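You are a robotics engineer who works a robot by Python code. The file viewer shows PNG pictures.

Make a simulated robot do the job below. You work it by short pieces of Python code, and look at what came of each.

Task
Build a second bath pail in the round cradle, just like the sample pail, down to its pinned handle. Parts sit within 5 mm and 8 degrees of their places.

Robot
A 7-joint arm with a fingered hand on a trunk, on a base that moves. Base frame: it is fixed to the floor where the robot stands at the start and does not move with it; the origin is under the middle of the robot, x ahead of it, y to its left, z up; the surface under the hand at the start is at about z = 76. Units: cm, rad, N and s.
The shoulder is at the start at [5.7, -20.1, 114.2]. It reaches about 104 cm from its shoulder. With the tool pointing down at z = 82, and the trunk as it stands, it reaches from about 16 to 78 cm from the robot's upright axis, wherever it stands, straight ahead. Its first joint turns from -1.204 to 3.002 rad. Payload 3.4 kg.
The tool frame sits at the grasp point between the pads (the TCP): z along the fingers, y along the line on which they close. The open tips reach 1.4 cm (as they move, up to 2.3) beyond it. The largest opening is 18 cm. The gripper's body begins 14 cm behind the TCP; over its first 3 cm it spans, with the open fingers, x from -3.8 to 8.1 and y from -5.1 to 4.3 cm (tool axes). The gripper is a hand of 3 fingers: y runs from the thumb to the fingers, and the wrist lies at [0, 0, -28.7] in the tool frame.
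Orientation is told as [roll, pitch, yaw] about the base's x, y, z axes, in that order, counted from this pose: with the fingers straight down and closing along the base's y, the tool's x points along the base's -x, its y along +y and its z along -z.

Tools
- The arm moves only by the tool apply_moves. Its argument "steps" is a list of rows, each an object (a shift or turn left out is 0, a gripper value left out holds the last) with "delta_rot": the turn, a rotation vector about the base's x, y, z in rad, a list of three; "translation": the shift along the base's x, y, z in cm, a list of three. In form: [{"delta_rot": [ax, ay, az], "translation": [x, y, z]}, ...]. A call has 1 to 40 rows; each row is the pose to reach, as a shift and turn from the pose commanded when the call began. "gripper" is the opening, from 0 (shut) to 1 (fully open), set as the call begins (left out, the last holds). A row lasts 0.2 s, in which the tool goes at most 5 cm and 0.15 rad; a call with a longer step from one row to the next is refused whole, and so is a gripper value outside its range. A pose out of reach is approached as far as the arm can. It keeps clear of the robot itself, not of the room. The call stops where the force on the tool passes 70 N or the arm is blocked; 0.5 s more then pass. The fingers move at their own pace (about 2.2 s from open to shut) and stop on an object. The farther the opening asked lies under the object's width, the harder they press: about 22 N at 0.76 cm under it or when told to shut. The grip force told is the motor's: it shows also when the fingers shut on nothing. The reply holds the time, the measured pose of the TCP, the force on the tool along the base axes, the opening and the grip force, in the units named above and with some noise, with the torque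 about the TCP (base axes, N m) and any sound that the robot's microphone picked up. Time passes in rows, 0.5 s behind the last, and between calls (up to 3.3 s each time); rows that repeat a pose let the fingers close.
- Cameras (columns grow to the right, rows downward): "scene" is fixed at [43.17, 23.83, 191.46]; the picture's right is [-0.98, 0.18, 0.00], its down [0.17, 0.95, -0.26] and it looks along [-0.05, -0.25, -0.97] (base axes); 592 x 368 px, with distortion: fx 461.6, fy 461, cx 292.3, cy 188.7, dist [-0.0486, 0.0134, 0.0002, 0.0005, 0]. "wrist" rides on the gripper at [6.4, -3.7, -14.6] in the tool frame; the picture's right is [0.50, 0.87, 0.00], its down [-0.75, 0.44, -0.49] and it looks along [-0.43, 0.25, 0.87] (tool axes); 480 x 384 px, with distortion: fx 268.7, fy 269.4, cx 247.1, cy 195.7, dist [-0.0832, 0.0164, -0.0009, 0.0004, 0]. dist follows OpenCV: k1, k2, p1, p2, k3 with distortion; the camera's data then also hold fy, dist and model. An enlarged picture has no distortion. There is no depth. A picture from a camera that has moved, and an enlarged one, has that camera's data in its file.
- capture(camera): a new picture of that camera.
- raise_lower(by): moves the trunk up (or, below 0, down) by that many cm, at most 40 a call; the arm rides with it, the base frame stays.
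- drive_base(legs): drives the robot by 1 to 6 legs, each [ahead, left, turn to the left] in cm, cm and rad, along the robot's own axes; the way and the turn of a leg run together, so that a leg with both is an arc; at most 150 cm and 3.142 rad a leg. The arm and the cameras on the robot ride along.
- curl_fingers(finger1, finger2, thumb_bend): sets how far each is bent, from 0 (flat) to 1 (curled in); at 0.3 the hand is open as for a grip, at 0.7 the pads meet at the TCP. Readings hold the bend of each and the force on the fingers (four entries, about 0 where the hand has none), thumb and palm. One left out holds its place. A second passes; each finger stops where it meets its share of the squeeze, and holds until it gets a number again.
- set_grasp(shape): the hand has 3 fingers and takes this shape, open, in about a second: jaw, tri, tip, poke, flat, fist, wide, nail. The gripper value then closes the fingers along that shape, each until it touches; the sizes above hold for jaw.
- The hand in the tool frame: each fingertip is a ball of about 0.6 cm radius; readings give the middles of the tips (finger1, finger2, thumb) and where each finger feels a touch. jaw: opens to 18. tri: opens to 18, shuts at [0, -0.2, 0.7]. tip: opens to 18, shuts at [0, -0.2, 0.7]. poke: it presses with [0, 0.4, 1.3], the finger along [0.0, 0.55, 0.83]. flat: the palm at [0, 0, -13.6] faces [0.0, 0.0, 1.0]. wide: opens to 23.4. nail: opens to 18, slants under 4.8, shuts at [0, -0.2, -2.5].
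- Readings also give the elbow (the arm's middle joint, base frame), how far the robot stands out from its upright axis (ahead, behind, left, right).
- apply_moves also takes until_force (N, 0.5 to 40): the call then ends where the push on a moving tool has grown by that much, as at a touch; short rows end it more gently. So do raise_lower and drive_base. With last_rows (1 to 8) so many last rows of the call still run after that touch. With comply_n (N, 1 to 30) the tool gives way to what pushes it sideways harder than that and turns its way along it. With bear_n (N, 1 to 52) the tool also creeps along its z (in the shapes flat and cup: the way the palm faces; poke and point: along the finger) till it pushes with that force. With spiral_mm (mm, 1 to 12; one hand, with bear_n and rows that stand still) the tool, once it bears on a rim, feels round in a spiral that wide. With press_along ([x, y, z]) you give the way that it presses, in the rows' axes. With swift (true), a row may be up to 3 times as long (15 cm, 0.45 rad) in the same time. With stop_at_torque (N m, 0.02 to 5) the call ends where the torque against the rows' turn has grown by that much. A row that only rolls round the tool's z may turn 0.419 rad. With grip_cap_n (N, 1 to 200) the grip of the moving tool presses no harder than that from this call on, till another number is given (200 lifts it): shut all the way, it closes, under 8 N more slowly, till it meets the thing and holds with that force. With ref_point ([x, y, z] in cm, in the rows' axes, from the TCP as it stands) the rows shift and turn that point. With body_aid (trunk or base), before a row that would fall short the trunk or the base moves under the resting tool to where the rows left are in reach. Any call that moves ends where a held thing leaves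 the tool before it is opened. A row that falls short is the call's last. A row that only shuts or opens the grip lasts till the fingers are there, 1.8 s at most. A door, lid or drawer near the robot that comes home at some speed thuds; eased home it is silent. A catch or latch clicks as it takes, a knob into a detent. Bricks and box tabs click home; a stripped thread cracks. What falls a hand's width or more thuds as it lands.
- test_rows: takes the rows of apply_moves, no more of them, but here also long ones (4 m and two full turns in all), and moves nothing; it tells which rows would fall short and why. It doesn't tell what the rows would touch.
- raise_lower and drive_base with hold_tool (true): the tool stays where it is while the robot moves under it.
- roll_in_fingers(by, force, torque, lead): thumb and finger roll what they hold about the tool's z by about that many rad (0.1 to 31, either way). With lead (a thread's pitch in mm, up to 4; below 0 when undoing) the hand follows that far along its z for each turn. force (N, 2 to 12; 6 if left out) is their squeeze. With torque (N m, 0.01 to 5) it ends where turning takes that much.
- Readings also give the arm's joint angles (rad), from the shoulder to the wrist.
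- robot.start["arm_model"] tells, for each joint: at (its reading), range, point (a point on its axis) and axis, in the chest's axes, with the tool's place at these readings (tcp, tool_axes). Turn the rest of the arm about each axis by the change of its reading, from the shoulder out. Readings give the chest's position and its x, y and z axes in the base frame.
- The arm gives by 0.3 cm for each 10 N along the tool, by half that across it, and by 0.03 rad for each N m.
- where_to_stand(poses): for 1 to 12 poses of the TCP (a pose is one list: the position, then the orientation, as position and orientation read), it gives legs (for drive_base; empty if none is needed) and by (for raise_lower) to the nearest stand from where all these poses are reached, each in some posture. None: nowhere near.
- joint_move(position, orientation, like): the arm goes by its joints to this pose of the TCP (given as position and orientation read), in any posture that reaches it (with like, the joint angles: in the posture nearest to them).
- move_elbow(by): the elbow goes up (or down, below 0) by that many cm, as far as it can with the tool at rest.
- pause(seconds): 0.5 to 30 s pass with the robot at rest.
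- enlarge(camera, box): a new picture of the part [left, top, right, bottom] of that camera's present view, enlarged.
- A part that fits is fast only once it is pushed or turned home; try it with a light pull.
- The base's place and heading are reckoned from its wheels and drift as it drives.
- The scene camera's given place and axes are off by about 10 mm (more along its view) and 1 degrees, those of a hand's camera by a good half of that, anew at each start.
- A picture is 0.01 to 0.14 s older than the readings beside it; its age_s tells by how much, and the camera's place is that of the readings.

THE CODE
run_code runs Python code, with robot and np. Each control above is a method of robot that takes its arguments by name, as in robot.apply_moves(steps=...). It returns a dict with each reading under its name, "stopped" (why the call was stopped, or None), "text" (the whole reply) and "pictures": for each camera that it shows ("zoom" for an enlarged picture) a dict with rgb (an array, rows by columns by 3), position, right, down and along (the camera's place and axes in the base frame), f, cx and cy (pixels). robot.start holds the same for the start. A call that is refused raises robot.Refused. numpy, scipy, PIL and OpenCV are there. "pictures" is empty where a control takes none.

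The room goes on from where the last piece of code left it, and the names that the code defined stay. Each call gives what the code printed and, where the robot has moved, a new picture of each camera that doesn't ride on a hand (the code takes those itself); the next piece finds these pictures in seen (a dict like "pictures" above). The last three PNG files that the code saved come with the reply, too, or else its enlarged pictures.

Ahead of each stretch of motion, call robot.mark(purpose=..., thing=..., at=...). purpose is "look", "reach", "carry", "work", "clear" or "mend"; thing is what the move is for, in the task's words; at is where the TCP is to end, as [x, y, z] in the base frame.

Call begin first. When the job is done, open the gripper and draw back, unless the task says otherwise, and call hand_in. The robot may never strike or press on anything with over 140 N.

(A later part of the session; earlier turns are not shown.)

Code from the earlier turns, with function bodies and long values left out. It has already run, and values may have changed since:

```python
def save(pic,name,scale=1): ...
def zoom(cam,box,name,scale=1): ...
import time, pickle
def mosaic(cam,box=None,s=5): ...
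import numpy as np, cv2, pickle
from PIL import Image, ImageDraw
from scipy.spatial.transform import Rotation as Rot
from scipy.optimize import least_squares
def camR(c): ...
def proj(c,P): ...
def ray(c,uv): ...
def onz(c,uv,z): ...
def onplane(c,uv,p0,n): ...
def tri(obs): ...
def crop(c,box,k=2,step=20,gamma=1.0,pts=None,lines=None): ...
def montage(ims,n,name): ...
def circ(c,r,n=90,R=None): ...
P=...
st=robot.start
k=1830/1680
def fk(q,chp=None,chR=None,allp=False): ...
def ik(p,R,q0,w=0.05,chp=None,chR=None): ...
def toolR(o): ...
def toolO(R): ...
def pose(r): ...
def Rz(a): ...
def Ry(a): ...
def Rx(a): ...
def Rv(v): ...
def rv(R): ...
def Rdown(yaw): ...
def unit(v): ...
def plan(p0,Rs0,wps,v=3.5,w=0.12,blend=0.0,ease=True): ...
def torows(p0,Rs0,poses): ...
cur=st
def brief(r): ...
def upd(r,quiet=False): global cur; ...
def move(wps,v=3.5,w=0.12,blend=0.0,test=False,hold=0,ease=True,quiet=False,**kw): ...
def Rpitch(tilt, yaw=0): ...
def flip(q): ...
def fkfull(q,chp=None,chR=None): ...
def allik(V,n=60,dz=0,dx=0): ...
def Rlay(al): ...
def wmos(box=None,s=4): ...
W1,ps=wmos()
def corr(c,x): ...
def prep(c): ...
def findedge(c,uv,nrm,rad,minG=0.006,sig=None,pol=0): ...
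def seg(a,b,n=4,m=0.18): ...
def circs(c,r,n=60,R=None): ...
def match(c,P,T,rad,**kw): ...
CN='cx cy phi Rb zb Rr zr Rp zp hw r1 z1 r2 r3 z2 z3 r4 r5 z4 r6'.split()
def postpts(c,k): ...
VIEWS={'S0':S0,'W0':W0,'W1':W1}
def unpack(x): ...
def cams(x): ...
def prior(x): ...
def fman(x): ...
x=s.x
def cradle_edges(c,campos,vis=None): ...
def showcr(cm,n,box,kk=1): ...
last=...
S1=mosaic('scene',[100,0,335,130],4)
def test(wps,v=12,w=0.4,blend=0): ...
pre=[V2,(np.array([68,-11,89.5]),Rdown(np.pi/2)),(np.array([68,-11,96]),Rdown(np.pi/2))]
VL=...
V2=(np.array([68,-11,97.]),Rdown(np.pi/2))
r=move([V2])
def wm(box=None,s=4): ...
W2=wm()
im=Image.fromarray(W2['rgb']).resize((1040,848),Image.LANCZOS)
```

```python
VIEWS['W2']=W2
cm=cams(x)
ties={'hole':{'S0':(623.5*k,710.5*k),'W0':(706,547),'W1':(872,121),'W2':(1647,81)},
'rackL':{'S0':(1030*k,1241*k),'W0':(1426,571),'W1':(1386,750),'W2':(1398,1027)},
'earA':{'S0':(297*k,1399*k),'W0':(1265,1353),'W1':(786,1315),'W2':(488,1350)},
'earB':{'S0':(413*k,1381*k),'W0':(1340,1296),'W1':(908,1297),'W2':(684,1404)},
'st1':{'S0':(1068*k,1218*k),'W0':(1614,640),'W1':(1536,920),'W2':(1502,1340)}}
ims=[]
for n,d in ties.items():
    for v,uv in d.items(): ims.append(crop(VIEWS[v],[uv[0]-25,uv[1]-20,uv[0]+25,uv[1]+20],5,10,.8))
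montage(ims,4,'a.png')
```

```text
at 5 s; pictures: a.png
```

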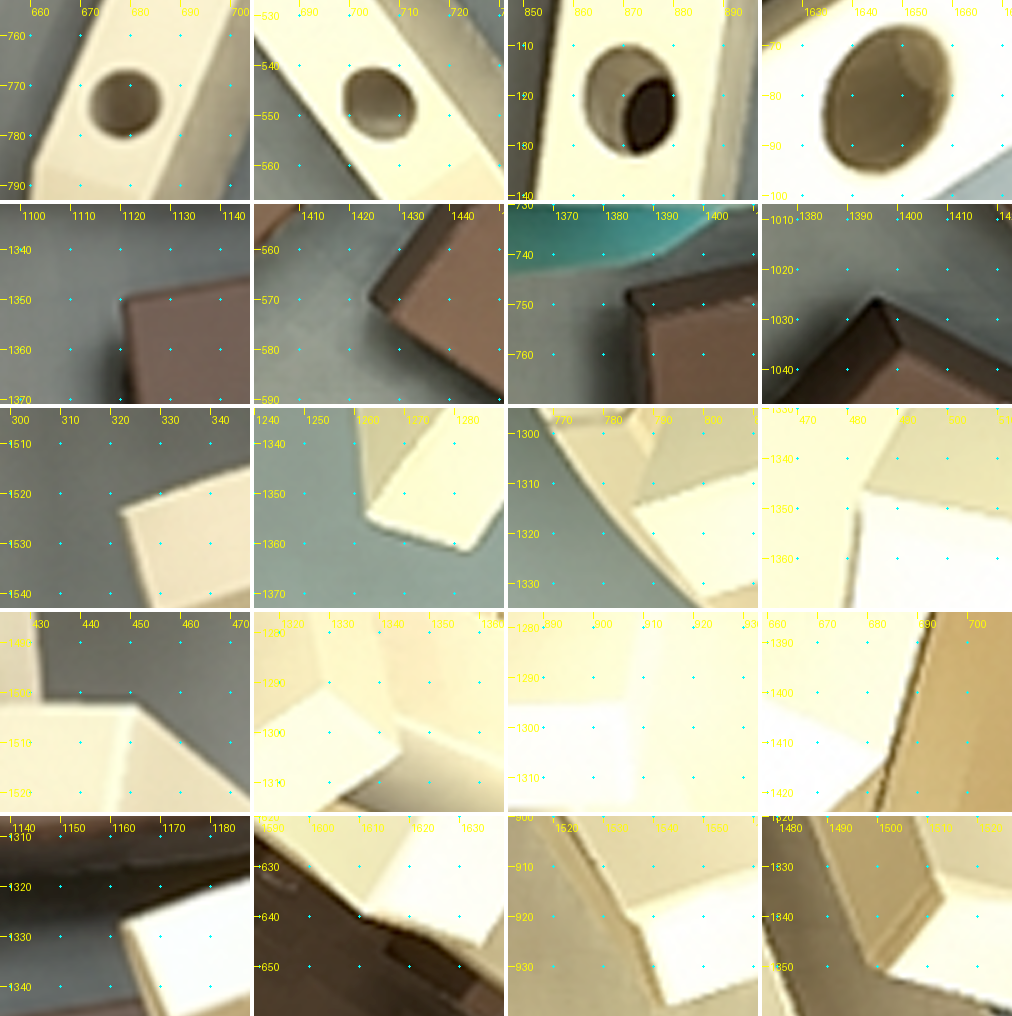

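```python
ties={'hole':{'S0':(679,773.8),'W0':(706,547.7),'W1':(871.4,121),'W2':(1647,80.8)},
'rackT':{'S0':(1121.2,1350.3),'W0':(1428.3,573),'W1':(1388.8,752),'W2':(1400.5,1035.3)},
'rackB':{'W0':(1424,570),'W1':(1384.3,747),'W2':(1396,1025.5)},
'earA':{'S0':(322.3,1523.8),'W0':(1262.3,1354.3),'W1':(786,1314.7),'W2':(482.8,1346.5)},
'st1':{'S0':(1162.3,1328),'W0':(1610.5,639.3),'W1':(1534,920.5),'W2':(1513,1337.5)}}
class BA:
    def __init__(s,views,c,xs,xw):
        s.views=views; s.c=dict(c); s.xs=np.array(xs); s.xw=np.array(xw); s.dv={}; s.tp={}; s.sp=(0.0007,0.03)
    def cam(s,n):
        if n[0]=='S': return corr(s.views[n],s.xs)
        return corr(corr(s.views[n],s.xw),s.dv.get(n,np.zeros(6)))
    def pack(s): return np.r_[[s.c[n] for n in CN],s.xs,s.xw,np.concatenate([s.dv.get(n,np.zeros(6)) for n in s.wn]),np.concatenate([s.tp[n] for n in ties])]
    def unp(s,x):
        s.c=dict(zip(CN,x[:20])); s.xs=x[20:27]; s.xw=x[27:34]; i=34
        for n in s.wn: s.dv[n]=x[i:i+6]; i+=6
        for n in ties: s.tp[n]=x[i:i+3]; i+=3
    def run(s,rads=(8,4,3),use=None):
        s.wn=[n for n in s.views if n[0]=='W']
        for v in s.views.values(): prep(v)
        for n,d in ties.items():
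            if n not in s.tp: s.tp[n]=tri([(s.cam(v),uv) for v,uv in d.items()])[0]
        for rad in rads:
            M={}
            for n in s.views:
                cm=s.cam(n); P,T,V=cradle_edges(s.c,cm['position']); e,nr,ok=match(cm,P,T,rad); ok&=V
                if 'mask' in s.views[n]: ok&=s.views[n]['mask'](P)
                M[n]=(e[ok],nr[ok],ok)
            def f(x,rep=False):
                s.unp(x); P=cradle_edges(s.c,np.zeros(3))[0]; res=[]; cms={n:s.cam(n) for n in s.views}
                for n,(e,nr,ok) in M.items():
                    r_=((proj(cms[n],P[ok])-e)*nr).sum(1); res.append(r_/np.sqrt(1+(r_/1.2)**2)**.9/2.0)
                    if rep: print(n,ok.sum(),'med',np.median(np.abs(r_)).round(2),s.dv.get(n,''))
                for n,d in ties.items():
                    r_=np.concatenate([proj(cms[v],s.tp[n])-uv for v,uv in d.items()]); res.append(r_/0.7)
                    if rep: print(n,s.tp[n],r_.round(1))
                res.append([(s.tp['rackT'][0]-s.tp['rackB'][0])/.05,(s.tp['rackT'][1]-s.tp['rackB'][1])/.05])
                res+=[s.xs[:3]/0.012,s.xs[3:6]/np.array([.7,.7,1.2]),s.xs[6:]/0.002,s.xw[:3]/0.007,s.xw[3:6]/0.4,s.xw[6:]/0.002]
                for n in s.wn: res+=[s.dv[n][:3]/s.sp[0],s.dv[n][3:]/s.sp[1]]
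                return np.concatenate(res)
            r=least_squares(f,s.pack(),x_scale='jac',max_nfev=15); s.unp(r.x)
        f(r.x,True); s.sd=np.sqrt(np.diag(np.linalg.inv(r.jac.T@r.jac)))
        print({n:float(round(v,3)) for n,v in s.c.items()}); print('sd',s.sd[:5],'xs',s.xs,'xw',s.xw,s.sd[27:34],'cost',r.cost)
c_,xs_,xw_=unpack(x); c_.update(zr=76.9,Rr=6.9)
ba=BA(VIEWS,c_,np.r_[xs_,0],np.r_[xw_,0]); t=time.time(); ba.run((10,6,4,3)); print(time.time()-t)
def showcr(n,box,kk=1):
    c=ba.cam(n); P,T,V=cradle_edges(ba.c,c['position']); im=crop(c,box,kk,0,.7); d=ImageDraw.Draw(im)
    for u in proj(c,P[V]): X,Y=(u-box[:2])*kk; d.point([(X,Y),(X+1,Y),(X,Y+1),(X+1,Y+1)],fill=(0,255,0))
    return im
montage([showcr('W0',[930,20,1650,710]),showcr('W2',[1350,490,2070,1180])],2,'a.png')
```

```text
S0 464 med 0.31 
W0 468 med 0.27 [ 0.     0.     0.001  0.002  0.007 -0.015]
W1 400 med 0.34 [-0.    -0.    -0.001 -0.004 -0.004  0.011]
W2 265 med 0.55 [ 0.     0.     0.     0.002 -0.003  0.002]
hole [ 60.356 -28.493  77.496] [-0.2 -0.1  0.2 -0.4  0.   0.4  0.1 -0.2]
rackT [45.56  -0.093 76.537] [ 0.   0.  -0.2 -0.4 -0.5  0.2  0.   0.3]
rackB [45.582 -0.089 75.9  ] [-0.2 -0.4 -0.  -0.  -0.2  0.4]
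earA [72.173  5.372 97.315] [ 0.3  0.  -0.6  0.1  0.5  0.1 -0.2 -0. ]
st1 [43.612  1.877 88.738] [-0.5 -0.5  1.   1.1  1.2  0.5  0.1 -1.8]
{'cx': 42.616, 'cy': -12.744, 'phi': 0.771, 'Rb': 11.442, 'zb': 77.172, 'Rr': 6.733, 'zr': 77.772, 'Rp': 3.779, 'zp': 79.072, 'hw': 0.696, 'r1': 8.203, 'z1': 78.701, 'r2': 8.64, 'r3': 8.814, 'z2': 80.015, 'z3': 86.147, 'r4': 9.286, 'r5': 9.639, 'z4': 87.579, 'r6': 10.848}
sd [0.071 0.082 0.005 0.041 0.416] xs [-0.005 -0.007  0.     0.561  0.168  2.269  0.   ] xw [ 0.005  0.001  0.002  0.015  0.055 -0.265  0.   ] [0.001 0.003 0.005 0.11  0.204 0.33  0.001] cost 72.3771891426591
18.25226378440857
at 5 s; pictures: a.png
```

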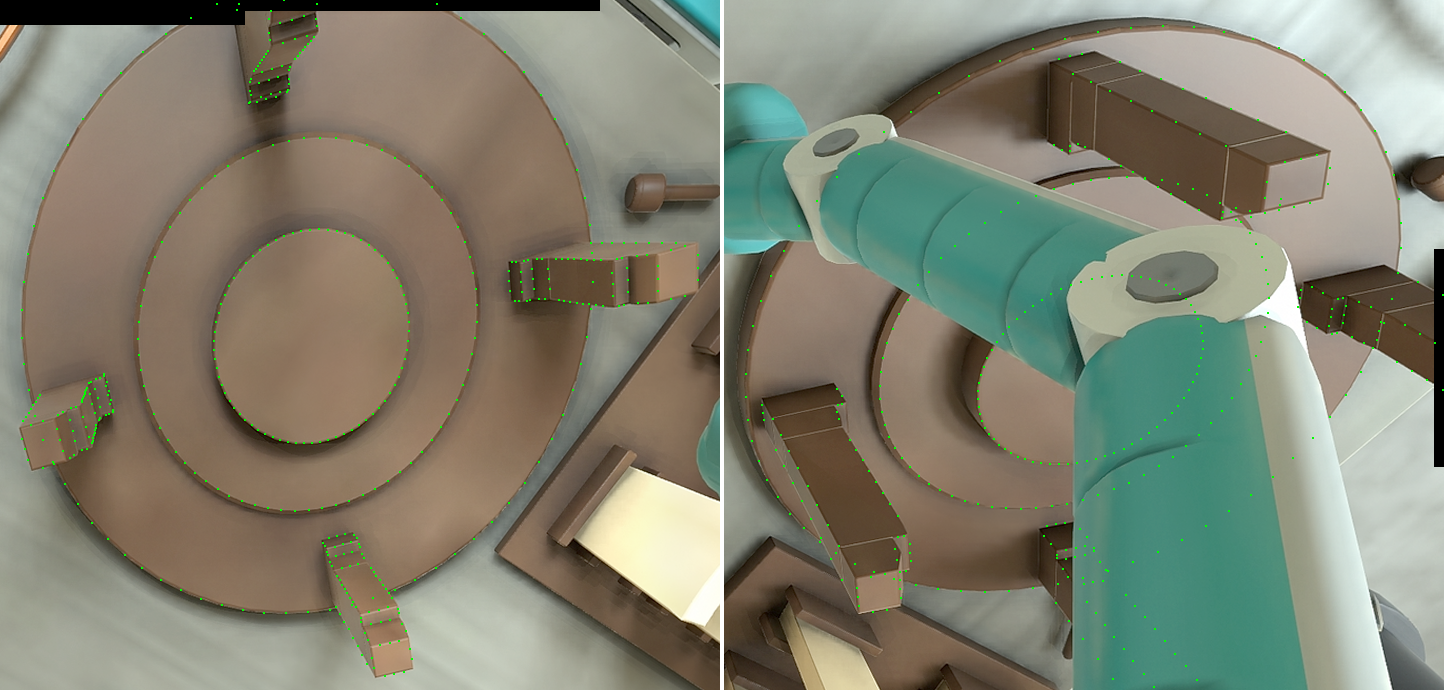

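```python
def axR(n):
    n=unit(n); a=unit(np.cross([0,0,1.],n)) if abs(n[2])<0.9 else unit(np.cross([0,1.,0],n))
    return np.stack([a,np.cross(n,a),n],1)
def fitmodel(model,x0,cms,rads=(12,6,3),sig0=None,pol=0,verbose=True,minG=0.006,extra=None):
    """model(x,campos)->P,T,V"""
    x=np.array(x0,float)
    for rad in rads:
        M=[]
        for c in cms:
            P,T,V=model(x,c['position'])[:3]; e,nr,ok=match(c,P,T,rad,minG=minG); ok&=V; M.append((c,e[ok],nr[ok],ok))
        def f(y,rep=False):
            res=[]
            for c,e,nr,ok in M:
                P=model(y,c['position'])[0]; r_=((proj(c,P[ok])-e)*nr).sum(1); res.append(r_/(1+(r_/max(1.2,rad/4))**2)**.45)
                if rep and verbose: print('  n',ok.sum(),'med',np.median(np.abs(r_)).round(2) if ok.sum() else None,end=';')
            if sig0 is not None: res.append((y-np.array(x0))/np.array(sig0))
            if extra is not None: res.append(extra(y))
            return np.concatenate(res)
        r=least_squares(f,x,x_scale='jac',max_nfev=20); x=r.x
    f(x,True)
    if verbose: print()
    return x
def overlay(c,model,x,kk=1,box=None,g=0.9,pad=30,size=None):
    P,T,V=model(x,c['position'])[:3]; U=proj(c,P[V])
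    if box is None: box=np.r_[U.min(0)-pad,U.max(0)+pad].astype(int)
    box=np.array(box)
    if size: kk=min(size/(box[2]-box[0]),size/(box[3]-box[1]))
    im=crop(c,box,kk,0,g); d=ImageDraw.Draw(im)
    for u in U: X,Y=(u-box[:2])*kk; d.point([(X,Y),(X+1,Y),(X,Y+1),(X+1,Y+1)],fill=(255,0,255))
    return im
def discsil(c,n,r,t,cp,N=72,ch=0.0):
    R=axR(n); P=[];T=[];V=[]
    for sg in(-1,1):
        cc=c+sg*R[:,2]*(t/2-ch); a,b=circs(cc,r,N,R); P.append(a);T.append(b)
        face=(cp-a)@(sg*R[:,2])>0; side=((cp-a)*(a-cc)).sum(1)>0
        V.append(face^side)
    return np.vstack(P),np.vstack(T),np.concatenate(V)
def m_disc(x,cp):
    P,T,V=discsil(x[:3],np.array([1,x[3],x[4]]),x[5],x[6],cp)
    return P,T,V&(P[:,2]>79.5)
cms=[ba.cam(n) for n in VIEWS]
P1=tri([(cms[0],(474*k,1075*k)),(cms[1],(987,925)),(cms[2],(816,716)),(cms[3],(1064,596))]); print(P1)
xd=fitmodel(m_disc,np.r_[P1[0],0,0,7.1,1.2],cms,(25,12,6,3),sig0=[1,1,1,.1,.1,1,.5]); print(xd)
montage([overlay(c,m_disc,xd,size=380) for c in cms],4,'a.png')
```

```text
(array([ 67.869, -10.347,  83.316]), array([0.269, 0.202, 0.205, 0.365]))
  n 47 med 0.37;  n 47 med 0.3;  n 38 med 0.39;  n 47 med 0.22;
[ 67.792 -10.098  82.92   -0.015   0.002   7.003   1.171]
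at 5 s; pictures: a.png
```

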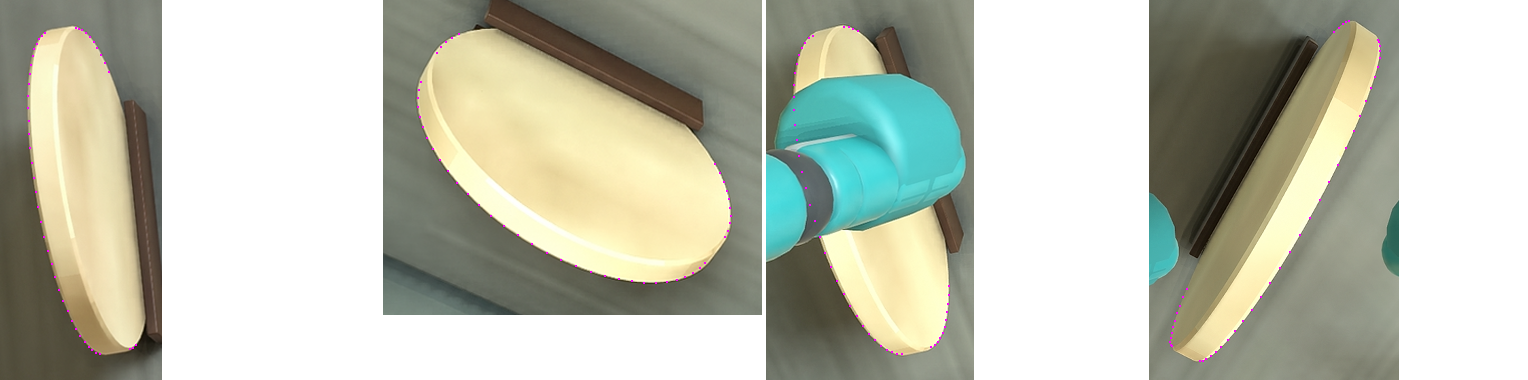

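```python
def m_disc2(x,cp):
    R=axR([1,x[3],x[4]]); P=[];T=[];V=[]
    for sg,r in((-1,x[5]),(1,x[7])):
        cc=x[:3]+sg*R[:,2]*x[6]/2; a,b=circs(cc,r,144,R); P.append(a);T.append(b)
        V.append((((cp-a)@(sg*R[:,2])>0)^(((cp-a)*(a-cc)).sum(1)>0))&(a[:,2]>79.5))
    return np.vstack(P),np.vstack(T),np.concatenate(V)
print(fitmodel(m_disc2,np.r_[xd,7.0],cms,(3,3)))
montage([crop(W2,[1100,330,1240,520],4,20,1.6),crop(W2,[420,860,940,1500],1.2,50,1.5)],2,'a.png')
```

```text
n 95 med 0.35;  n 95 med 0.31;  n 78 med 0.36;  n 94 med 0.2;
[ 67.794 -10.1    82.923  -0.015   0.001   7.002   1.177   6.992]
at 5 s; pictures: a.png
```

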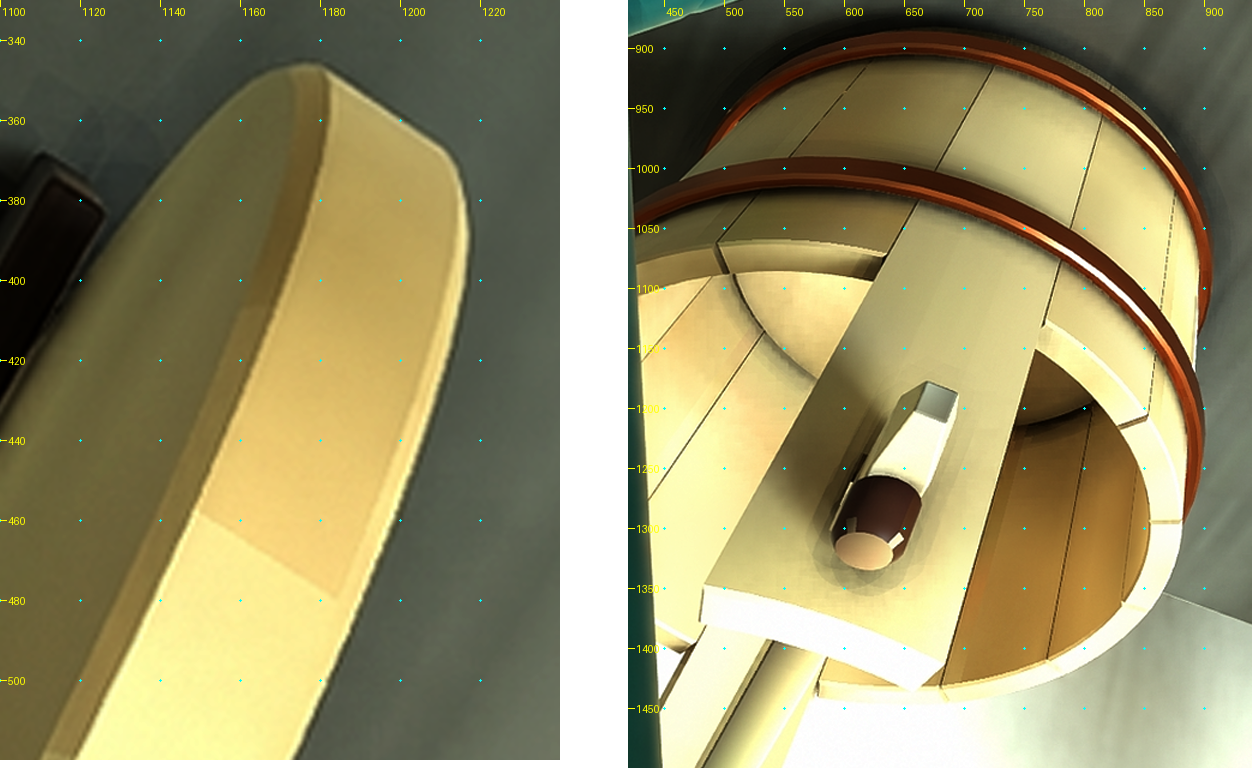

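```python
cS,cW0,cW1,cW2=cms
def circfit_rays(obs,x0,fix=None):
    def f(x):
        if fix is not None: x=np.r_[fix,x[2:]]
        return np.concatenate([np.linalg.norm(onz(c,np.array(u,float),x[2])[:,:2]-x[:2],axis=1)-x[3] for c,u in obs])
    r=least_squares(f,x0); return r.x,np.abs(r.fun).max()
def w2(u): return np.array(u,float)/1.2+[420-628/1.2,860]
rimo=[(cS,np.array([(222,1700),(238,1602),(296,1512),(577,1465),(647,1533),(683,1627),(672,1732),(613,1827),(524,1886),(325,1872),(253,1803)])*k),(cW2,w2([(716,243),(1044,324),(1148,417),(1182,521),(1143,614),(1058,675),(945,703),(818,697)]))]
xo,e=circfit_rays(rimo,[70,15,88,9]); print('rim outer',xo,e)
rimi=[(cS,np.array([(243,1700),(257,1607),(310,1525),(567,1481),(630,1542),(659,1630),(649,1727),(598,1810),(517,1867),(335,1856),(273,1790)])*k),(cW2,w2([(728,273),(1035,349),(1119,428),(1151,521),(1121,600),(1047,660),(940,688),(820,682)]))]
xi,e=circfit_rays(rimi,[70,15,88,8]); print('rim inner',xi,e)
J=onz(cS,rimo[0][1],xo[2])[:,:2]-xo[:2]; print(np.sort(np.degrees(np.arctan2(J[:,1],J[:,0]))))
print('bottom top edge',circfit_rays([(cS,np.array([(346,1680),(360,1605),(440,1522),(520,1504),(600,1525),(520,1843),(450,1837),(380,1785)])*k),(cW0,[(1330,1187),(1400,1184),(1460,1154),(1492,1112)])],[70,15,79,7],fix=xo[:2]))
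print('foot outer',circfit_rays([(cW0,[(1380,953),(1330,958),(1420,957)]),(cW1,[(950,976),(990,977)]),(cW2,w2([(1110,84),(1150,122)]))],[70,15,76,7.7],fix=xo[:2]))
for n,obs in [('earTop outer',[(cS,(451,1502.5)),(cW0,(1328.5,1291)),(cW1,(908,1295)),(cW2,(683,1414))]),
 ('ear inner A',[(cS,(328,1544)),(cW0,(1283,1361.5)),(cW1,(800,1335)),(cW2,w2((700,621)))]),
 ('pin top',[(cS,(360*k,1363*k)),(cW0,(1269,1297)),(cW1,(839,1263)),(cW2,w2((864,551)))]),
 ('pin2 top',[(cS,(408*k,1968*k)),(cS,(408*k,1968*k+.01))]),
 ('tip',[(cW1,(832,1183)),(cW2,w2((937,403))),(cW0,(1226,1240))])]:
    if n!='pin2 top': P,e=tri([(c,np.array(u,float)) for c,u in obs]); print(n,P,e,'r',np.linalg.norm(P[:2]-xo[:2]))
    else: print(n,onz(cS,np.array(obs[0][1]),P[2]))
```

```text
rim outer [70.134 14.998 87.83   8.942] 0.11240345979453359
rim inner [70.14  14.983 87.897  8.124] 0.09376140291696089
[-155.194 -129.541  -51.867  -25.86    -1.719   25.077   50.52   101.868  127.367  153.757  179.257]
bottom top edge (array([  70.   , -519.205,   78.914,    7.07 ]), np.float64(0.17462622502595604))
foot outer (array([  70.   , 1375.989,   75.703,    7.726]), np.float64(0.0871755593653134))
earTop outer [67.843  5.437 97.336] [0.031 0.011 0.039 0.018] r 9.831801657254955
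ear inner A [71.946  6.153 97.519] [0.053 0.045 0.054 0.055] r 9.028824933842383
pin top [69.994  4.31  96.526] [0.003 0.034 0.051 0.02 ] r 10.68880113659913
pin2 top [70.368 25.659 96.526]
tip [69.955  2.546 94.522] [0.068 0.028 0.043] r 12.453215281824287
at 5 s; pictures: none, as the robot has not moved
```

```python
TY=-0.0145
robot.mark(purpose='reach',thing='bottom disc of the pail',at=[67.25,-10.1,88.9])
G=(np.array([67.25,-10.1,88.9]),Rdown(np.pi/2+TY))
r=move([G],v=2.5,gripper=0.24)
r=upd(robot.apply_moves(steps=[{}],gripper=0.0))
print(r['fingertips'],r['bend']); print(r['text'])
W3=wm([150,40,400,300],4); save(W3,'a.png',0.8)
```

```text
t=6.8 p [67.52, -10.12, 89.01] o [0.0, 0.004, 1.561] F [0.7, 0.2, -0.1] M [0.01, 0.02, 0.0] w 4.36 ff 0.1 [0.0, 0.1, 0.0, 0.1, 0.0, 0.0]  
    joints allow a turn about the tool's z of [2.269, -3.665]
t=8.5 p [67.54, -10.13, 89.0] o [0.0, 0.002, 1.561] F [-0.5, 0.4, -0.4] M [0.01, 0.01, 0.02] w 1.39 ff 21.8 [2.0, 2.6, 0.1, 0.0, 4.5, 0.1]  
    mean force [-0.02, 0.22, 0.02]
    touch [[0.87, 0.18, 0.57], [-0.67, 0.1, 0.66], [0.01, -1.11, 0.69]]
    joints allow a turn about the tool's z of [2.269, -3.665]
[[0.93, 0.62, 0.67], [-0.8, 0.58, 0.69], [-0.03, -1.5, 0.72]] [0.68, 0.69, 0.66]
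clock: 8.5
position: [67.54, -10.13, 89.0]
orientation: [0.0, 0.002, 1.561]
wrist_force: [-0.5, 0.4, -0.4]
mean force: [-0.02, 0.22, 0.02]
moment: [0.01, 0.01, 0.02]
grip_width: 1.39
finger_force: 21.8
shape: jaw
bend: [0.68, 0.69, 0.66]
finger forces: [2.0, 2.6, 0.1, 0.0, 4.5, 0.1]
fingertips: [[0.93, 0.62, 0.67], [-0.8, 0.58, 0.69], [-0.03, -1.5, 0.72]]
touch: [[0.87, 0.18, 0.57], [-0.67, 0.1, 0.66], [0.01, -1.11, 0.69]]
joint angles: [1.667, 0.452, -1.536, 1.108, -1.592, 1.606, 0.665]
elbow: [40.71, -34.16, 116.97]
joints allow a turn about the tool's z of: [2.269, -3.665]
trunk travel left (down, up): [-27.3, 26.9]
robot x, y, heading: [0.24, -0.11, 0.004]
stands out: [76.1, 25.6, 23.9, 41.8]
chest position: [3.33, -0.42, 117.01]
chest axes: [[0.9951, 0.0003, -0.0986], [0.0, 1.0, 0.0034], [0.0986, -0.0034, 0.9951]]
at 8 s; pictures: scene, a.png
```

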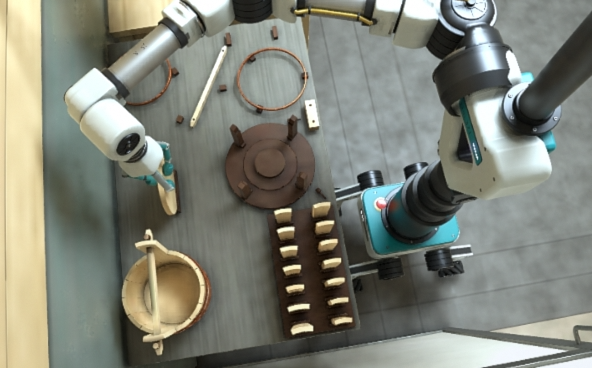

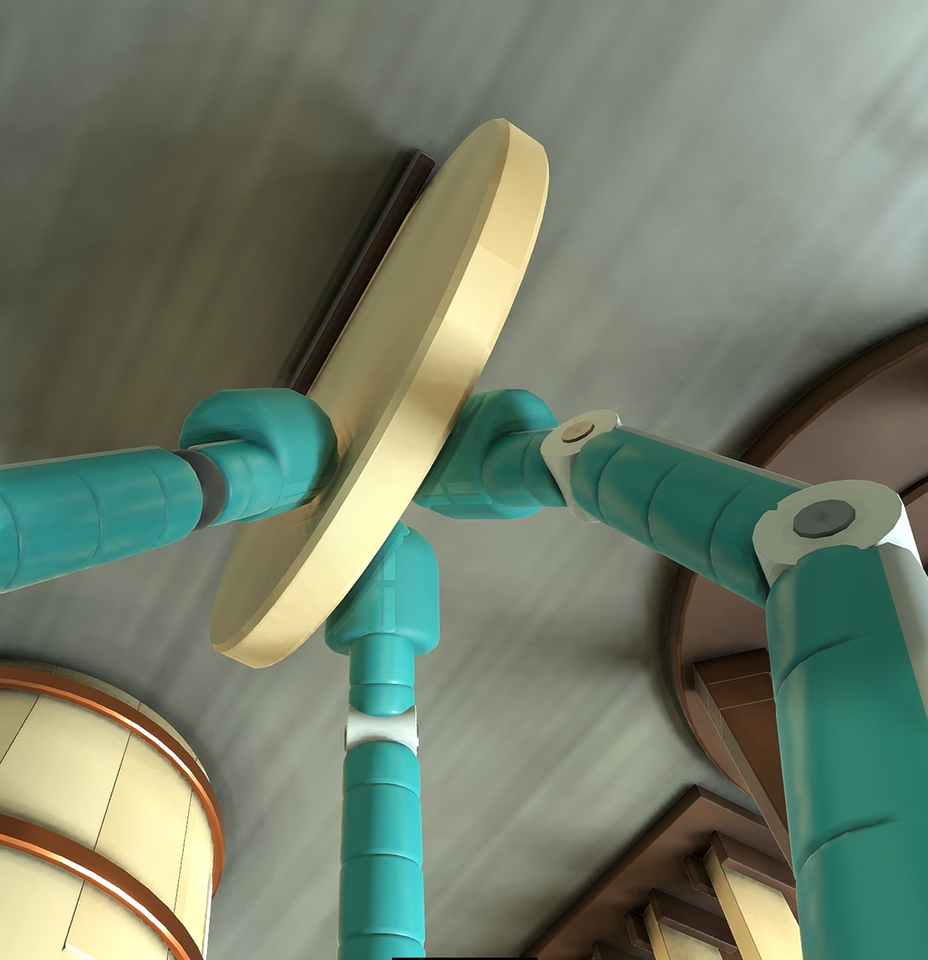

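```python
for W in (W3,): print((W['position']-W['tcp'][0])@W['tcp'][1], W['tcp'][1].T@camR(W))
def wc(W): return corr(W,ba.xw)
def m_discall(x,cp):
    P,T,V=discsil(x[:3],np.array([1,x[3],x[4]]),7.0,1.175,cp); return P,T,V&(P[:,2]>x[2]-3.4)
x3=fitmodel(m_discall,xd[:5],[wc(W3)],(12,6,3)); print(x3)
robot.mark(purpose='carry',thing='bottom disc of the pail',at=[42.6,-18.2,82])
p,R=pose(cur)
r=move([(p+[0,0,4.0],R)],v=1.5)
print(r['fingertips'],r['bend'])
```

```text
[  6.196  -3.421 -14.618] [[ 0.501 -0.754 -0.426]
 [ 0.865  0.435  0.249]
 [-0.002 -0.493  0.87 ]]
  n 45 med 0.08;
[ 67.779 -10.139  82.95   -0.021   0.011]
t=9.9 p [67.42, -10.23, 93.07] o [0.0, 0.002, 1.561] F [0.4, 0.0, 0.0] M [-0.03, 0.0, 0.0] w 1.47 ff 22.2 [20.1, 20.6, 0.1, 0.1, 25.9, 0.0]  
    touch [[0.37, 0.17, 0.56], [-0.19, 0.33, 0.57], [0.0, -1.08, 0.63]]
    joints allow a turn about the tool's z of [2.269, -3.665]
[[0.45, 0.52, 0.43], [-0.28, 0.48, 0.46], [0.08, -1.38, 0.63]] [0.7, 0.71, 0.66]
at 10 s; pictures: scene
```

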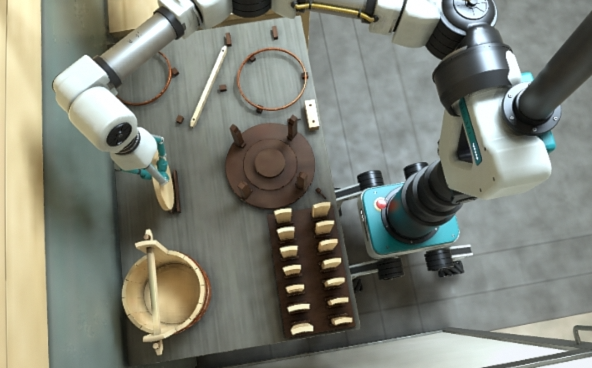

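```python
Rtc=Rot.from_matrix(np.array([W['tcp'][1].T@camR(W) for W in (W1,W2,W3)])).mean().as_matrix(); ptc=np.array([6.4,-3.7,-14.6])
def toolfromcam(c):
    R=camR(c)@Rtc.T; return np.asarray(c['position'])-R@ptc,R
def hp():
    return toolfromcam(robot.capture(camera='wrist')['pictures']['wrist'])
def wz(box,s=None):
    z=robot.enlarge(camera='wrist',box=box)['pictures']['zoom']; z=dict(z); z['tool']=toolfromcam(z); return z
def sz(box):
    z=dict(robot.enlarge(camera='scene',box=[int(v) for v in box])['pictures']['zoom']); return corr(z,ba.xs)
W4=wm([150,40,400,300],4); W4['tool']=toolfromcam(W4); print(W4['tool'][0],pose(cur)[0])
S4=corr(mosaic('scene',[130,130,220,230],5),ba.xs)
def m_discfree(x,cp):
    return discsil(x[:3],np.array([1,x[3],x[4]]),7.0,1.175,cp)
x4=fitmodel(m_discfree,x3+[0,0,4,0,0],[wc(W4)],(40,25,12,6,3)); print(x4)
p,R=W4['tool']; print('in hand',(x4[:3]-p)@R, unit([1,x4[3],x4[4]])@R)
montage([overlay(c,m_discfree,x4,size=600) for c in (wc(W4),S4)],2,'a.png')
```

```text
[ 67.167 -10.205  92.989] [ 67.42 -10.23  93.07]
  n 61 med 0.08;
[ 67.681 -10.467  87.063   0.01    0.007]
in hand [ 0.253 -0.522  5.926] [-0.019 -1.    -0.008]
at 10 s; pictures: a.png
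```

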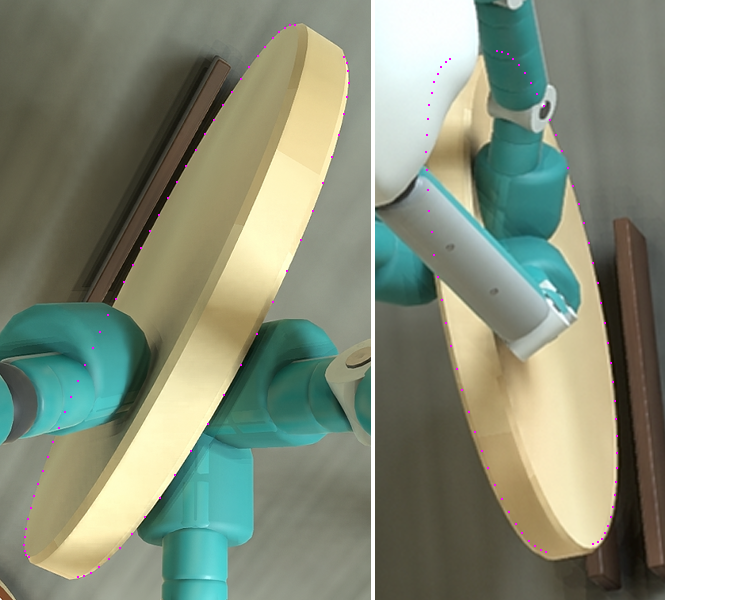

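```python
def sync():
    """offset between the hand pose from the camera and the reading"""
    return hp()
def mv(wps,v=3.5,w=0.12,blend=0.0,test=False,hold=0,ease=True,quiet=False,start=None,**kw):
    p0,Rs0=start or hp()
    ps=plan(p0,Rs0,wps,v,w,blend,ease); ps+= [ps[-1]]*hold
    rows=torows(p0,Rs0,ps)
    assert len(rows)<=40,len(rows)
    if test:
        t=robot.test_rows(steps=rows); print(len(rows),t['text'].split('\n')[0]); return 'every row is in reach' in t['text']
    return upd(robot.apply_moves(steps=rows,**kw),quiet)
def brief(r):
    print('t=%.1f'%r['clock'],'p',r['position'],'o',r['orientation'],'F',r.get('mean force',r['wrist_force']),'M',r['moment'],'w',r['grip_width'],'ff',r['finger forces'],'STOP:' if r['stopped'] else '',r['stopped'] or '')
    for k_ in r:
        if k_ not in st and k_ not in('pictures','mean force') and not k_.startswith('joints allow'): print('   ',k_,r[k_])
dh=np.array([0.253,-0.522,5.926])
def Ryt(yaw,al): return Rz(yaw-np.pi)@Rlay(al)
def dpose(c,yaw,al):
    R=Ryt(np.radians(yaw),np.radians(al)); return (np.array(c,float)-R@dh,R)
CC=np.array([ba.c['cx'],ba.c['cy'],0])
wps=[dpose([66.5,-10.6,92],96,86),dpose([62,-11,96.5],115,72),dpose([55,-12,96.5],143,52),dpose([48,-12.6,94.5],167,34),dpose([43.5,-12.6,92.5],178,23),dpose([42.6,-12.4,89],179.2,20)]
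for a,b in wps: print(a,(a-28.7*b[:,2]))
ok=mv(wps+[dpose([42.6,-12.4,80],179.2,20)],v=3,w=0.1,blend=1.5,test=True)
if ok:
    r=mv(wps,v=3,w=0.1,blend=1.5); print(r['joint angles'],r['elbow'],r['fingertips'])
    W5=wm(None,4); W5['tool']=toolfromcam(W5); print(W5['tool'][0],wps[-1][0])
    Image.fromarray(W5['rgb']).resize((1040,848),Image.LANCZOS).save('a.png')
```

```text
[ 65.545 -10.446  97.875] [ 63.554 -10.655 126.505]
[ 59.783 -11.754 101.975] [ 51.746 -15.503 129.27 ]
[ 52.355 -15.09  100.848] [ 41.721 -29.201 123.464]
[ 46.583 -17.614  97.381] [ 41.23  -40.798 113.43 ]
[ 43.05  -18.247  94.335] [ 42.128 -44.649 105.549]
[ 42.267 -18.143  90.536] [ 41.89  -45.11  100.352]
26 every row is in reach
t=15.1 p [42.31, -18.17, 90.59] o [-1.225, 0.0, 3.126] F [-0.1, 0.1, -0.3] M [-0.08, 0.01, -0.04] w 1.54 ff [19.0, 20.4, 0.0, 0.0, 28.3, 0.0]  
    touch [[0.42, 0.07, 0.59], [-0.21, 0.13, 0.7], [0.02, -1.27, 0.62]]
[0.944, 1.47, -1.403, 1.885, -0.37, 0.984, -1.948] [10.54, -58.09, 112.73] [[0.54, 0.32, 0.45], [-0.32, 0.33, 0.55], [-0.02, -1.52, 0.61]]
[ 42.15  -17.973  90.554] [ 42.267 -18.143  90.536]
at 15 s; pictures: scene, a.png
```

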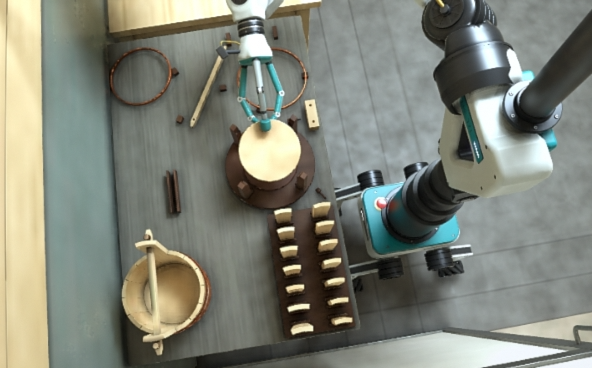

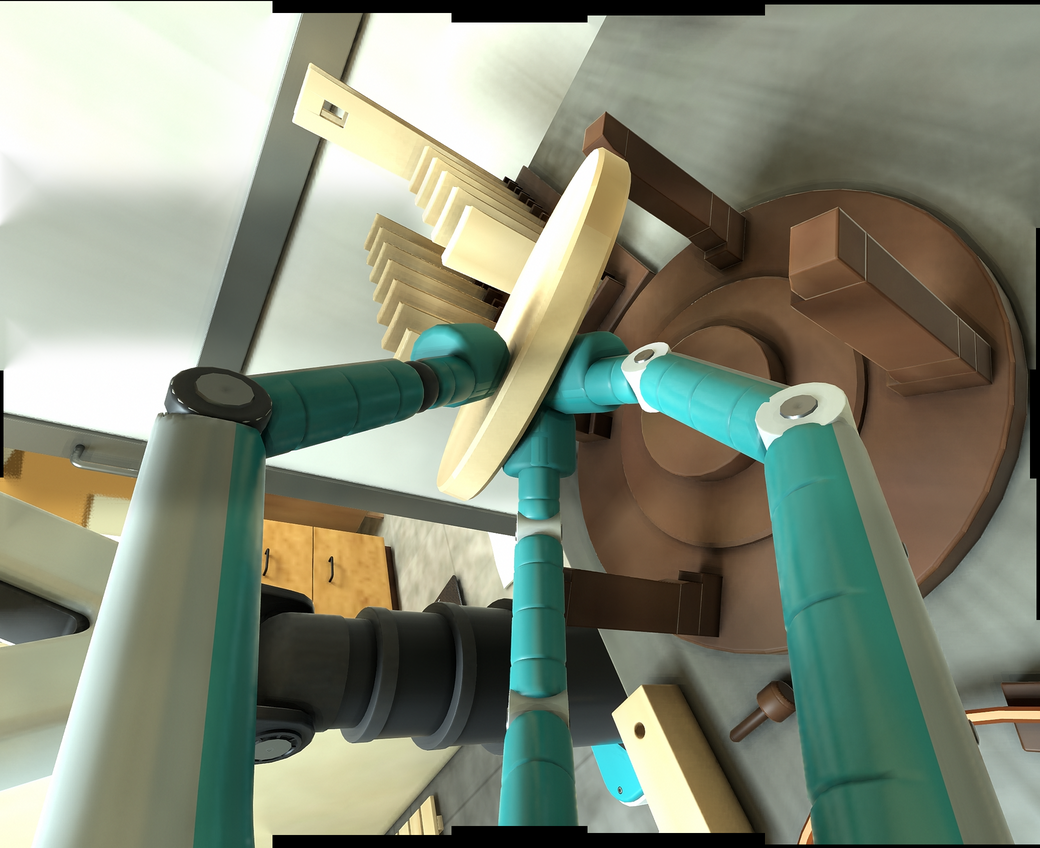

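```python
VIEWS['W5']=W5
W3['mask']=lambda P:np.ones(len(P),bool)
ba.run((25,12,6,3))
def m_dh(x,cp): # disc in tool frame of view
    p,R=TOOL; return discsil(p+R@x[:3],R@np.array([x[3],-1,x[4]]),7.0,1.175,cp)
TOOL=W5['tool']
c5=ba.cam('W5')
xh=fitmodel(m_dh,np.r_[dh,-0.019,-0.008],[c5],(30,15,6,3)); print(xh)
print('disc centre',TOOL[0]+TOOL[1]@xh[:3],TOOL[1]@unit([xh[3],-1,xh[4]]))
montage([showcr('W5',[1100,200,2080,1350],0.65),overlay(c5,m_dh,xh,size=740)],2,'a.png')
```

```text
S0 465 med 0.38 
W0 468 med 0.29 [ 0.     0.     0.001  0.024  0.017 -0.001]
W1 399 med 0.38 [-0.    -0.    -0.001 -0.002 -0.012  0.014]
W2 264 med 0.52 [ 0.    -0.     0.    -0.005 -0.017  0.002]
W5 311 med 0.59 [-0.     0.     0.    -0.017  0.013 -0.016]
hole [ 60.557 -28.42   77.605] [-0.2 -0.   0.  -0.3  0.   0.3  0.1 -0.1]
rackT [45.574 -0.123 76.667] [ 0.   0.  -0.3 -0.4 -0.5  0.3 -0.   0.3]
rackB [45.595 -0.118 76.031] [-0.3 -0.5 -0.1 -0.  -0.2  0.5]
earA [72.166  5.508 97.422] [ 0.2 -0.1 -0.5 -0.3  0.5  0.2 -0.3  0. ]
st1 [43.62   1.832 88.86 ] [-0.4 -0.5  1.1  1.3  1.2  0.5  0.2 -1.9]
{'cx': 42.716, 'cy': -12.794, 'phi': 0.778, 'Rb': 11.442, 'zb': 77.305, 'Rr': 6.732, 'zr': 77.901, 'Rp': 3.785, 'zp': 79.21, 'hw': 0.693, 'r1': 8.207, 'z1': 78.812, 'r2': 8.633, 'r3': 8.809, 'z2': 80.164, 'z3': 86.253, 'r4': 9.289, 'r5': 9.646, 'z4': 87.663, 'r6': 10.85}
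sd [0.027 0.044 0.001 0.024 0.062] xs [-0.005 -0.008 -0.006  0.615  0.058  2.178 -0.   ] xw [ 0.005  0.006 -0.003 -0.191  0.163 -0.324  0.   ] [0.001 0.001 0.001 0.042 0.031 0.102 0.001] cost 92.6532793906237
  n 63 med 0.17;
[ 0.064 -0.67   5.836 -0.057  0.017]
disc centre [ 42.275 -12.253  89.225] [-0.053  0.351  0.935]
at 15 s; pictures: a.png
```

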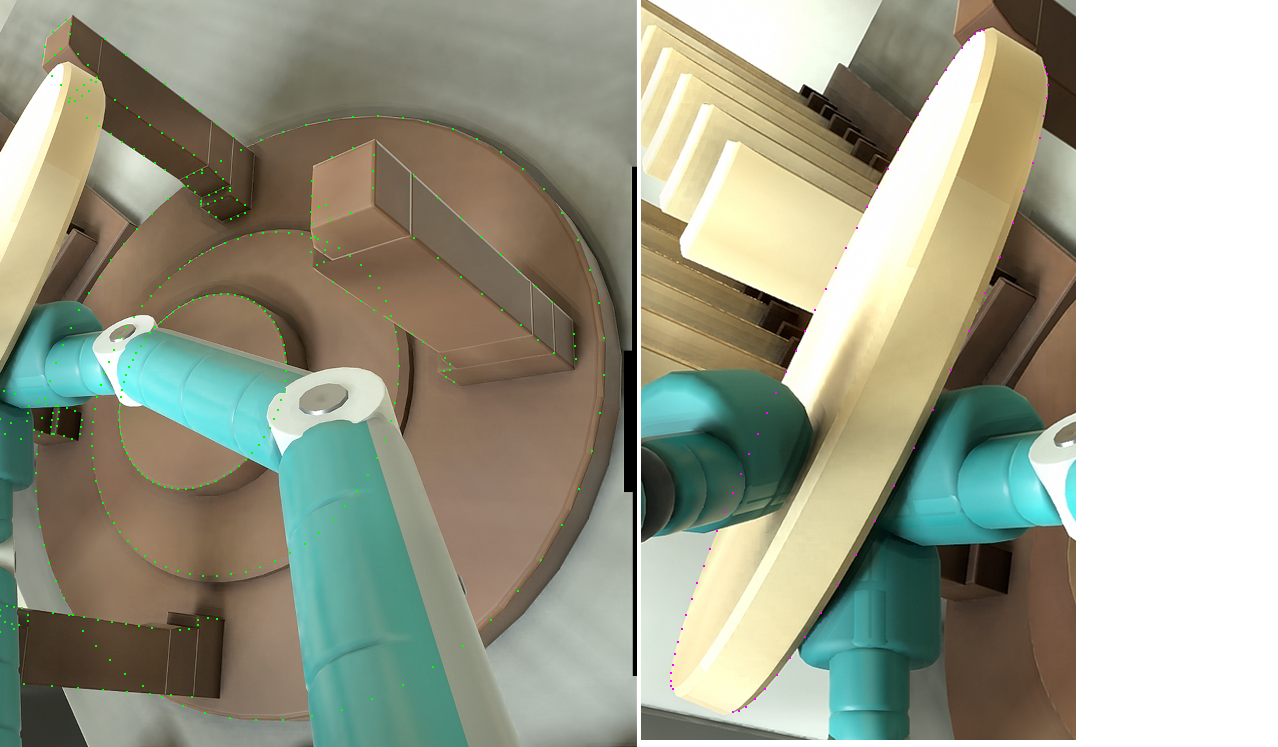

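```python
TY=-0.007
CC=np.array([ba.c['cx'],ba.c['cy'],0]); C=dict(ba.c)
al=np.radians(20)
nh=unit([xh[3],-1,xh[4]])
Rg=Rlay(al); nw=np.array([0,np.sin(al),np.cos(al)])
Rg=Rv(np.cross(Rg@nh,nw))@Rg
cen=CC+[0,C['Rp']*(1-np.cos(al))+0.6*np.sin(al),C['zp']+C['Rp']*np.sin(al)+0.6*np.cos(al)]
pg=cen-Rg@xh[:3]; print(pg,Rg@nh)
r=mv([(pg+[0,0,5],Rg),(pg+[0,0,0.6],Rg)],v=2.2,blend=1)
p1,R1=hp(); print(p1-pg, r['elbow'],r['joint angles'])
pts,axs,fe=fkfull(r['joint angles'],np.array(r['chest position']),np.array(r['chest axes']).T); print(fe,pts[5])
r=mv([(pg+[0,0,-0.4],Rg)],v=0.3,ease=False,until_force=1.2)
p1,R1=hp(); print(p1-pg)
```

```text
[ 42.611 -18.094  82.344] [-0.     0.342  0.94 ]
t=16.6 p [42.86, -18.22, 83.01] o [-1.234, -0.054, 3.117] F [-0.5, -0.4, -0.6] M [-0.1, 0.02, 0.02] w 1.54 ff [18.9, 20.4, 0.0, 0.0, 28.3, 0.0]  
    touch [[0.39, 0.04, 0.68], [-0.23, 0.11, 0.66], [0.04, -1.23, 0.65]]
[0.132 0.116 0.59 ] [12.61, -57.37, 109.72] [0.967, 1.379, -1.573, 1.77, -0.309, 0.97, -2.072]
[ 38.79  -46.838  87.446] [ 42.292 -44.973  92.763]
t=18.0 p [42.72, -18.29, 82.12] o [-1.237, -0.054, 3.127] F [0.1, 0.1, 0.7] M [0.03, 0.0, 0.01] w 1.61 ff [19.2, 20.5, 0.0, 0.0, 29.6, 0.1]  
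    touch [[0.34, -0.01, 0.5], [-0.21, 0.13, 0.55], [0.06, -1.33, 0.57]]
[ 0.005 -0.019 -0.206]
at 18 s; pictures: scene
```

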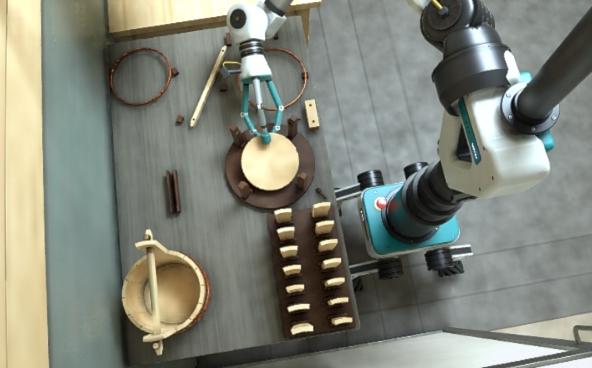

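```python
robot.mark(purpose='carry',thing='bottom disc of the pail',at=[42.6,-18.1,81.1])
r=mv([(pg+[0,0,-1.25],Rg)],v=0.16,ease=False,gripper=0.5,hold=1)
print(r['fingertips']); p1,R1=hp(); print(p1, p1+np.array(r['fingertips'])@R1.T)
S6=sz([235,125,305,200]); W6=wz([130,0,480,330])
def m_dflat(x,cp): return discsil(x[:3],np.array([x[3],x[4],1]),7.0,1.175,cp)
x0=np.r_[CC[:2],79.8,0,0]
montage([overlay(S6,m_dflat,x0,size=600,pad=60),overlay(wc(W6),m_dflat,x0,size=600,pad=60)],2,'a.png')
```

```text
t=20.3 p [42.84, -18.35, 81.25] o [-1.236, -0.053, 3.117] F [2.8, -1.7, 4.5] M [-0.07, -0.12, 0.03] w 8.77 ff [3.0, 3.5, 0.1, 0.0, 0.0, 0.0]  
    touch [[4.3, 2.84, 1.24], [-5.12, 2.67, 0.09], None]
[[4.26, 2.3, 0.63], [-4.22, 2.49, 0.75], [-0.07, -5.24, 0.68]]
[ 42.687 -18.138  81.109] [[ 46.815 -18.389  78.515]
 [ 38.339 -18.143  78.73 ]
 [ 42.913 -15.787  85.836]]
at 20 s; pictures: scene, a.png
```

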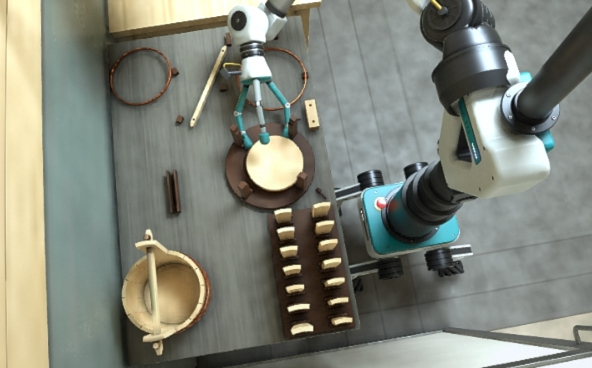

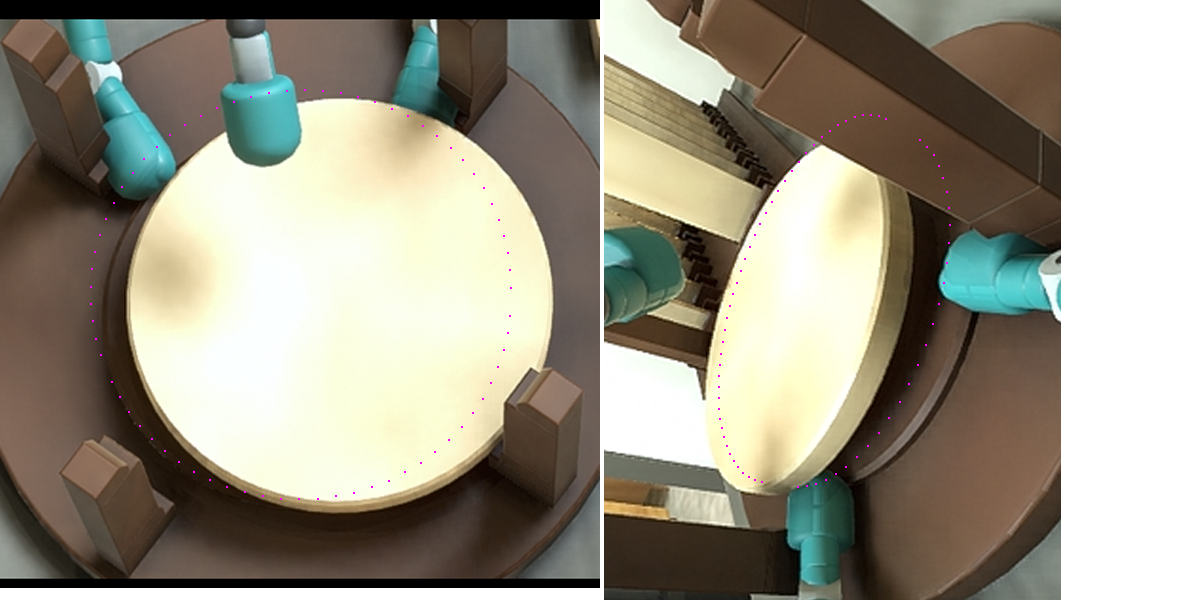

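```python
xf=fitmodel(m_dflat,x0+[-1.3,0.2,0,0,0],[S6,wc(W6)],(20,10,5,3)); print(xf, xf[:2]-CC[:2])
for t in cur['touch'][:2]: print(p1+R1@np.array(t), p1+R1@np.array(t)-CC)
print(postpts(C,2)[0][:3]-CC)
back=np.array([0.2,-2.0,0.3])
print(mv([(p1+back,R1),(p1+[0.2,-3,4],R1),(p1+[0.2,-2,12],Rlay(np.radians(35))),(np.r_[CC[:2]+[-0.5,-2],95],Ryt(np.radians(170),np.radians(65))),(np.r_[CC[:2],92],Rdown(np.radians(150)))],test=True))
```

```text
n 63 med 0.56;  n 61 med 0.26;
[ 41.593 -12.104  79.976  -0.002   0.012] [-1.123  0.69 ]
[ 46.828 -17.99   77.804] [ 4.112 -5.195 77.804]
[ 37.427 -18.805  78.821] [-5.289 -6.01  78.821]
[[[-6.335 -5.263 77.305]
  [-5.362 -6.252 77.305]]

 [[-6.335 -5.263 78.812]
  [-5.362 -6.252 78.812]]

 [[-6.638 -5.562 78.812]
  [-5.665 -6.551 78.812]]]
15 every row is in reach
True
at 20 s; pictures: scene
```

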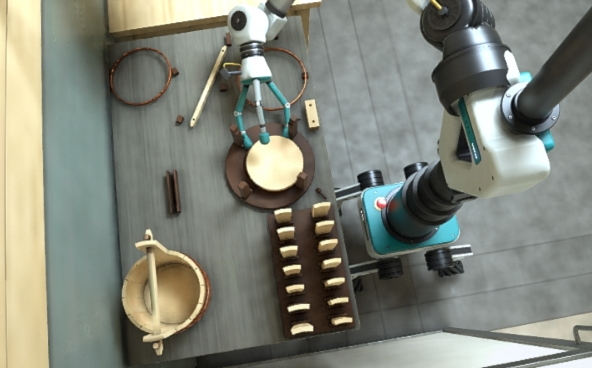

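```python
robot.mark(purpose='clear',thing='bottom disc of the pail',at=[42.8,-19.8,90])
w1=[(p1+[0.12,-1.3,0.15],R1),(p1+[0.12,-1.8,2],R1),(p1+[0.1,-1.6,9.5],Rlay(np.radians(27)))]
w2=[(np.array([42.4,-17,95.5]),Ryt(np.radians(173),np.radians(48))),(np.array([42,-13.5,96]),Ryt(np.radians(160),np.radians(72))),(np.array([41.6,-12.1,91]),Rdown(np.radians(150)))]
if mv(w1+w2,v=[0.8,1.5,3,3,3,3],test=True,blend=0.8):
    r=mv(w1,v=[0.7,1.5,3],blend=0.6)
    S7=sz([235,125,305,200]); xf=fitmodel(m_dflat,xf,[S7],(20,10,5,3),sig0=[3,3,.1,.01,.01]); print(xf, xf[:2]-CC[:2])
    overlay(S7,m_dflat,xf,size=500,pad=60).save('a.png')
```

```text
17 every row is in reach
t=22.3 p [42.79, -19.86, 90.58] o [-1.098, -0.008, 3.138] F [-1.1, 0.2, -0.2] M [0.03, -0.01, -0.02] w 9.07 ff [0.1, 0.0, 0.0, 0.0, 0.1, 0.0]  
  n 70 med 0.35;
[ 41.606 -12.08   80.136   0.002   0.02 ] [-1.111  0.715]
at 22 s; pictures: scene, a.png
```

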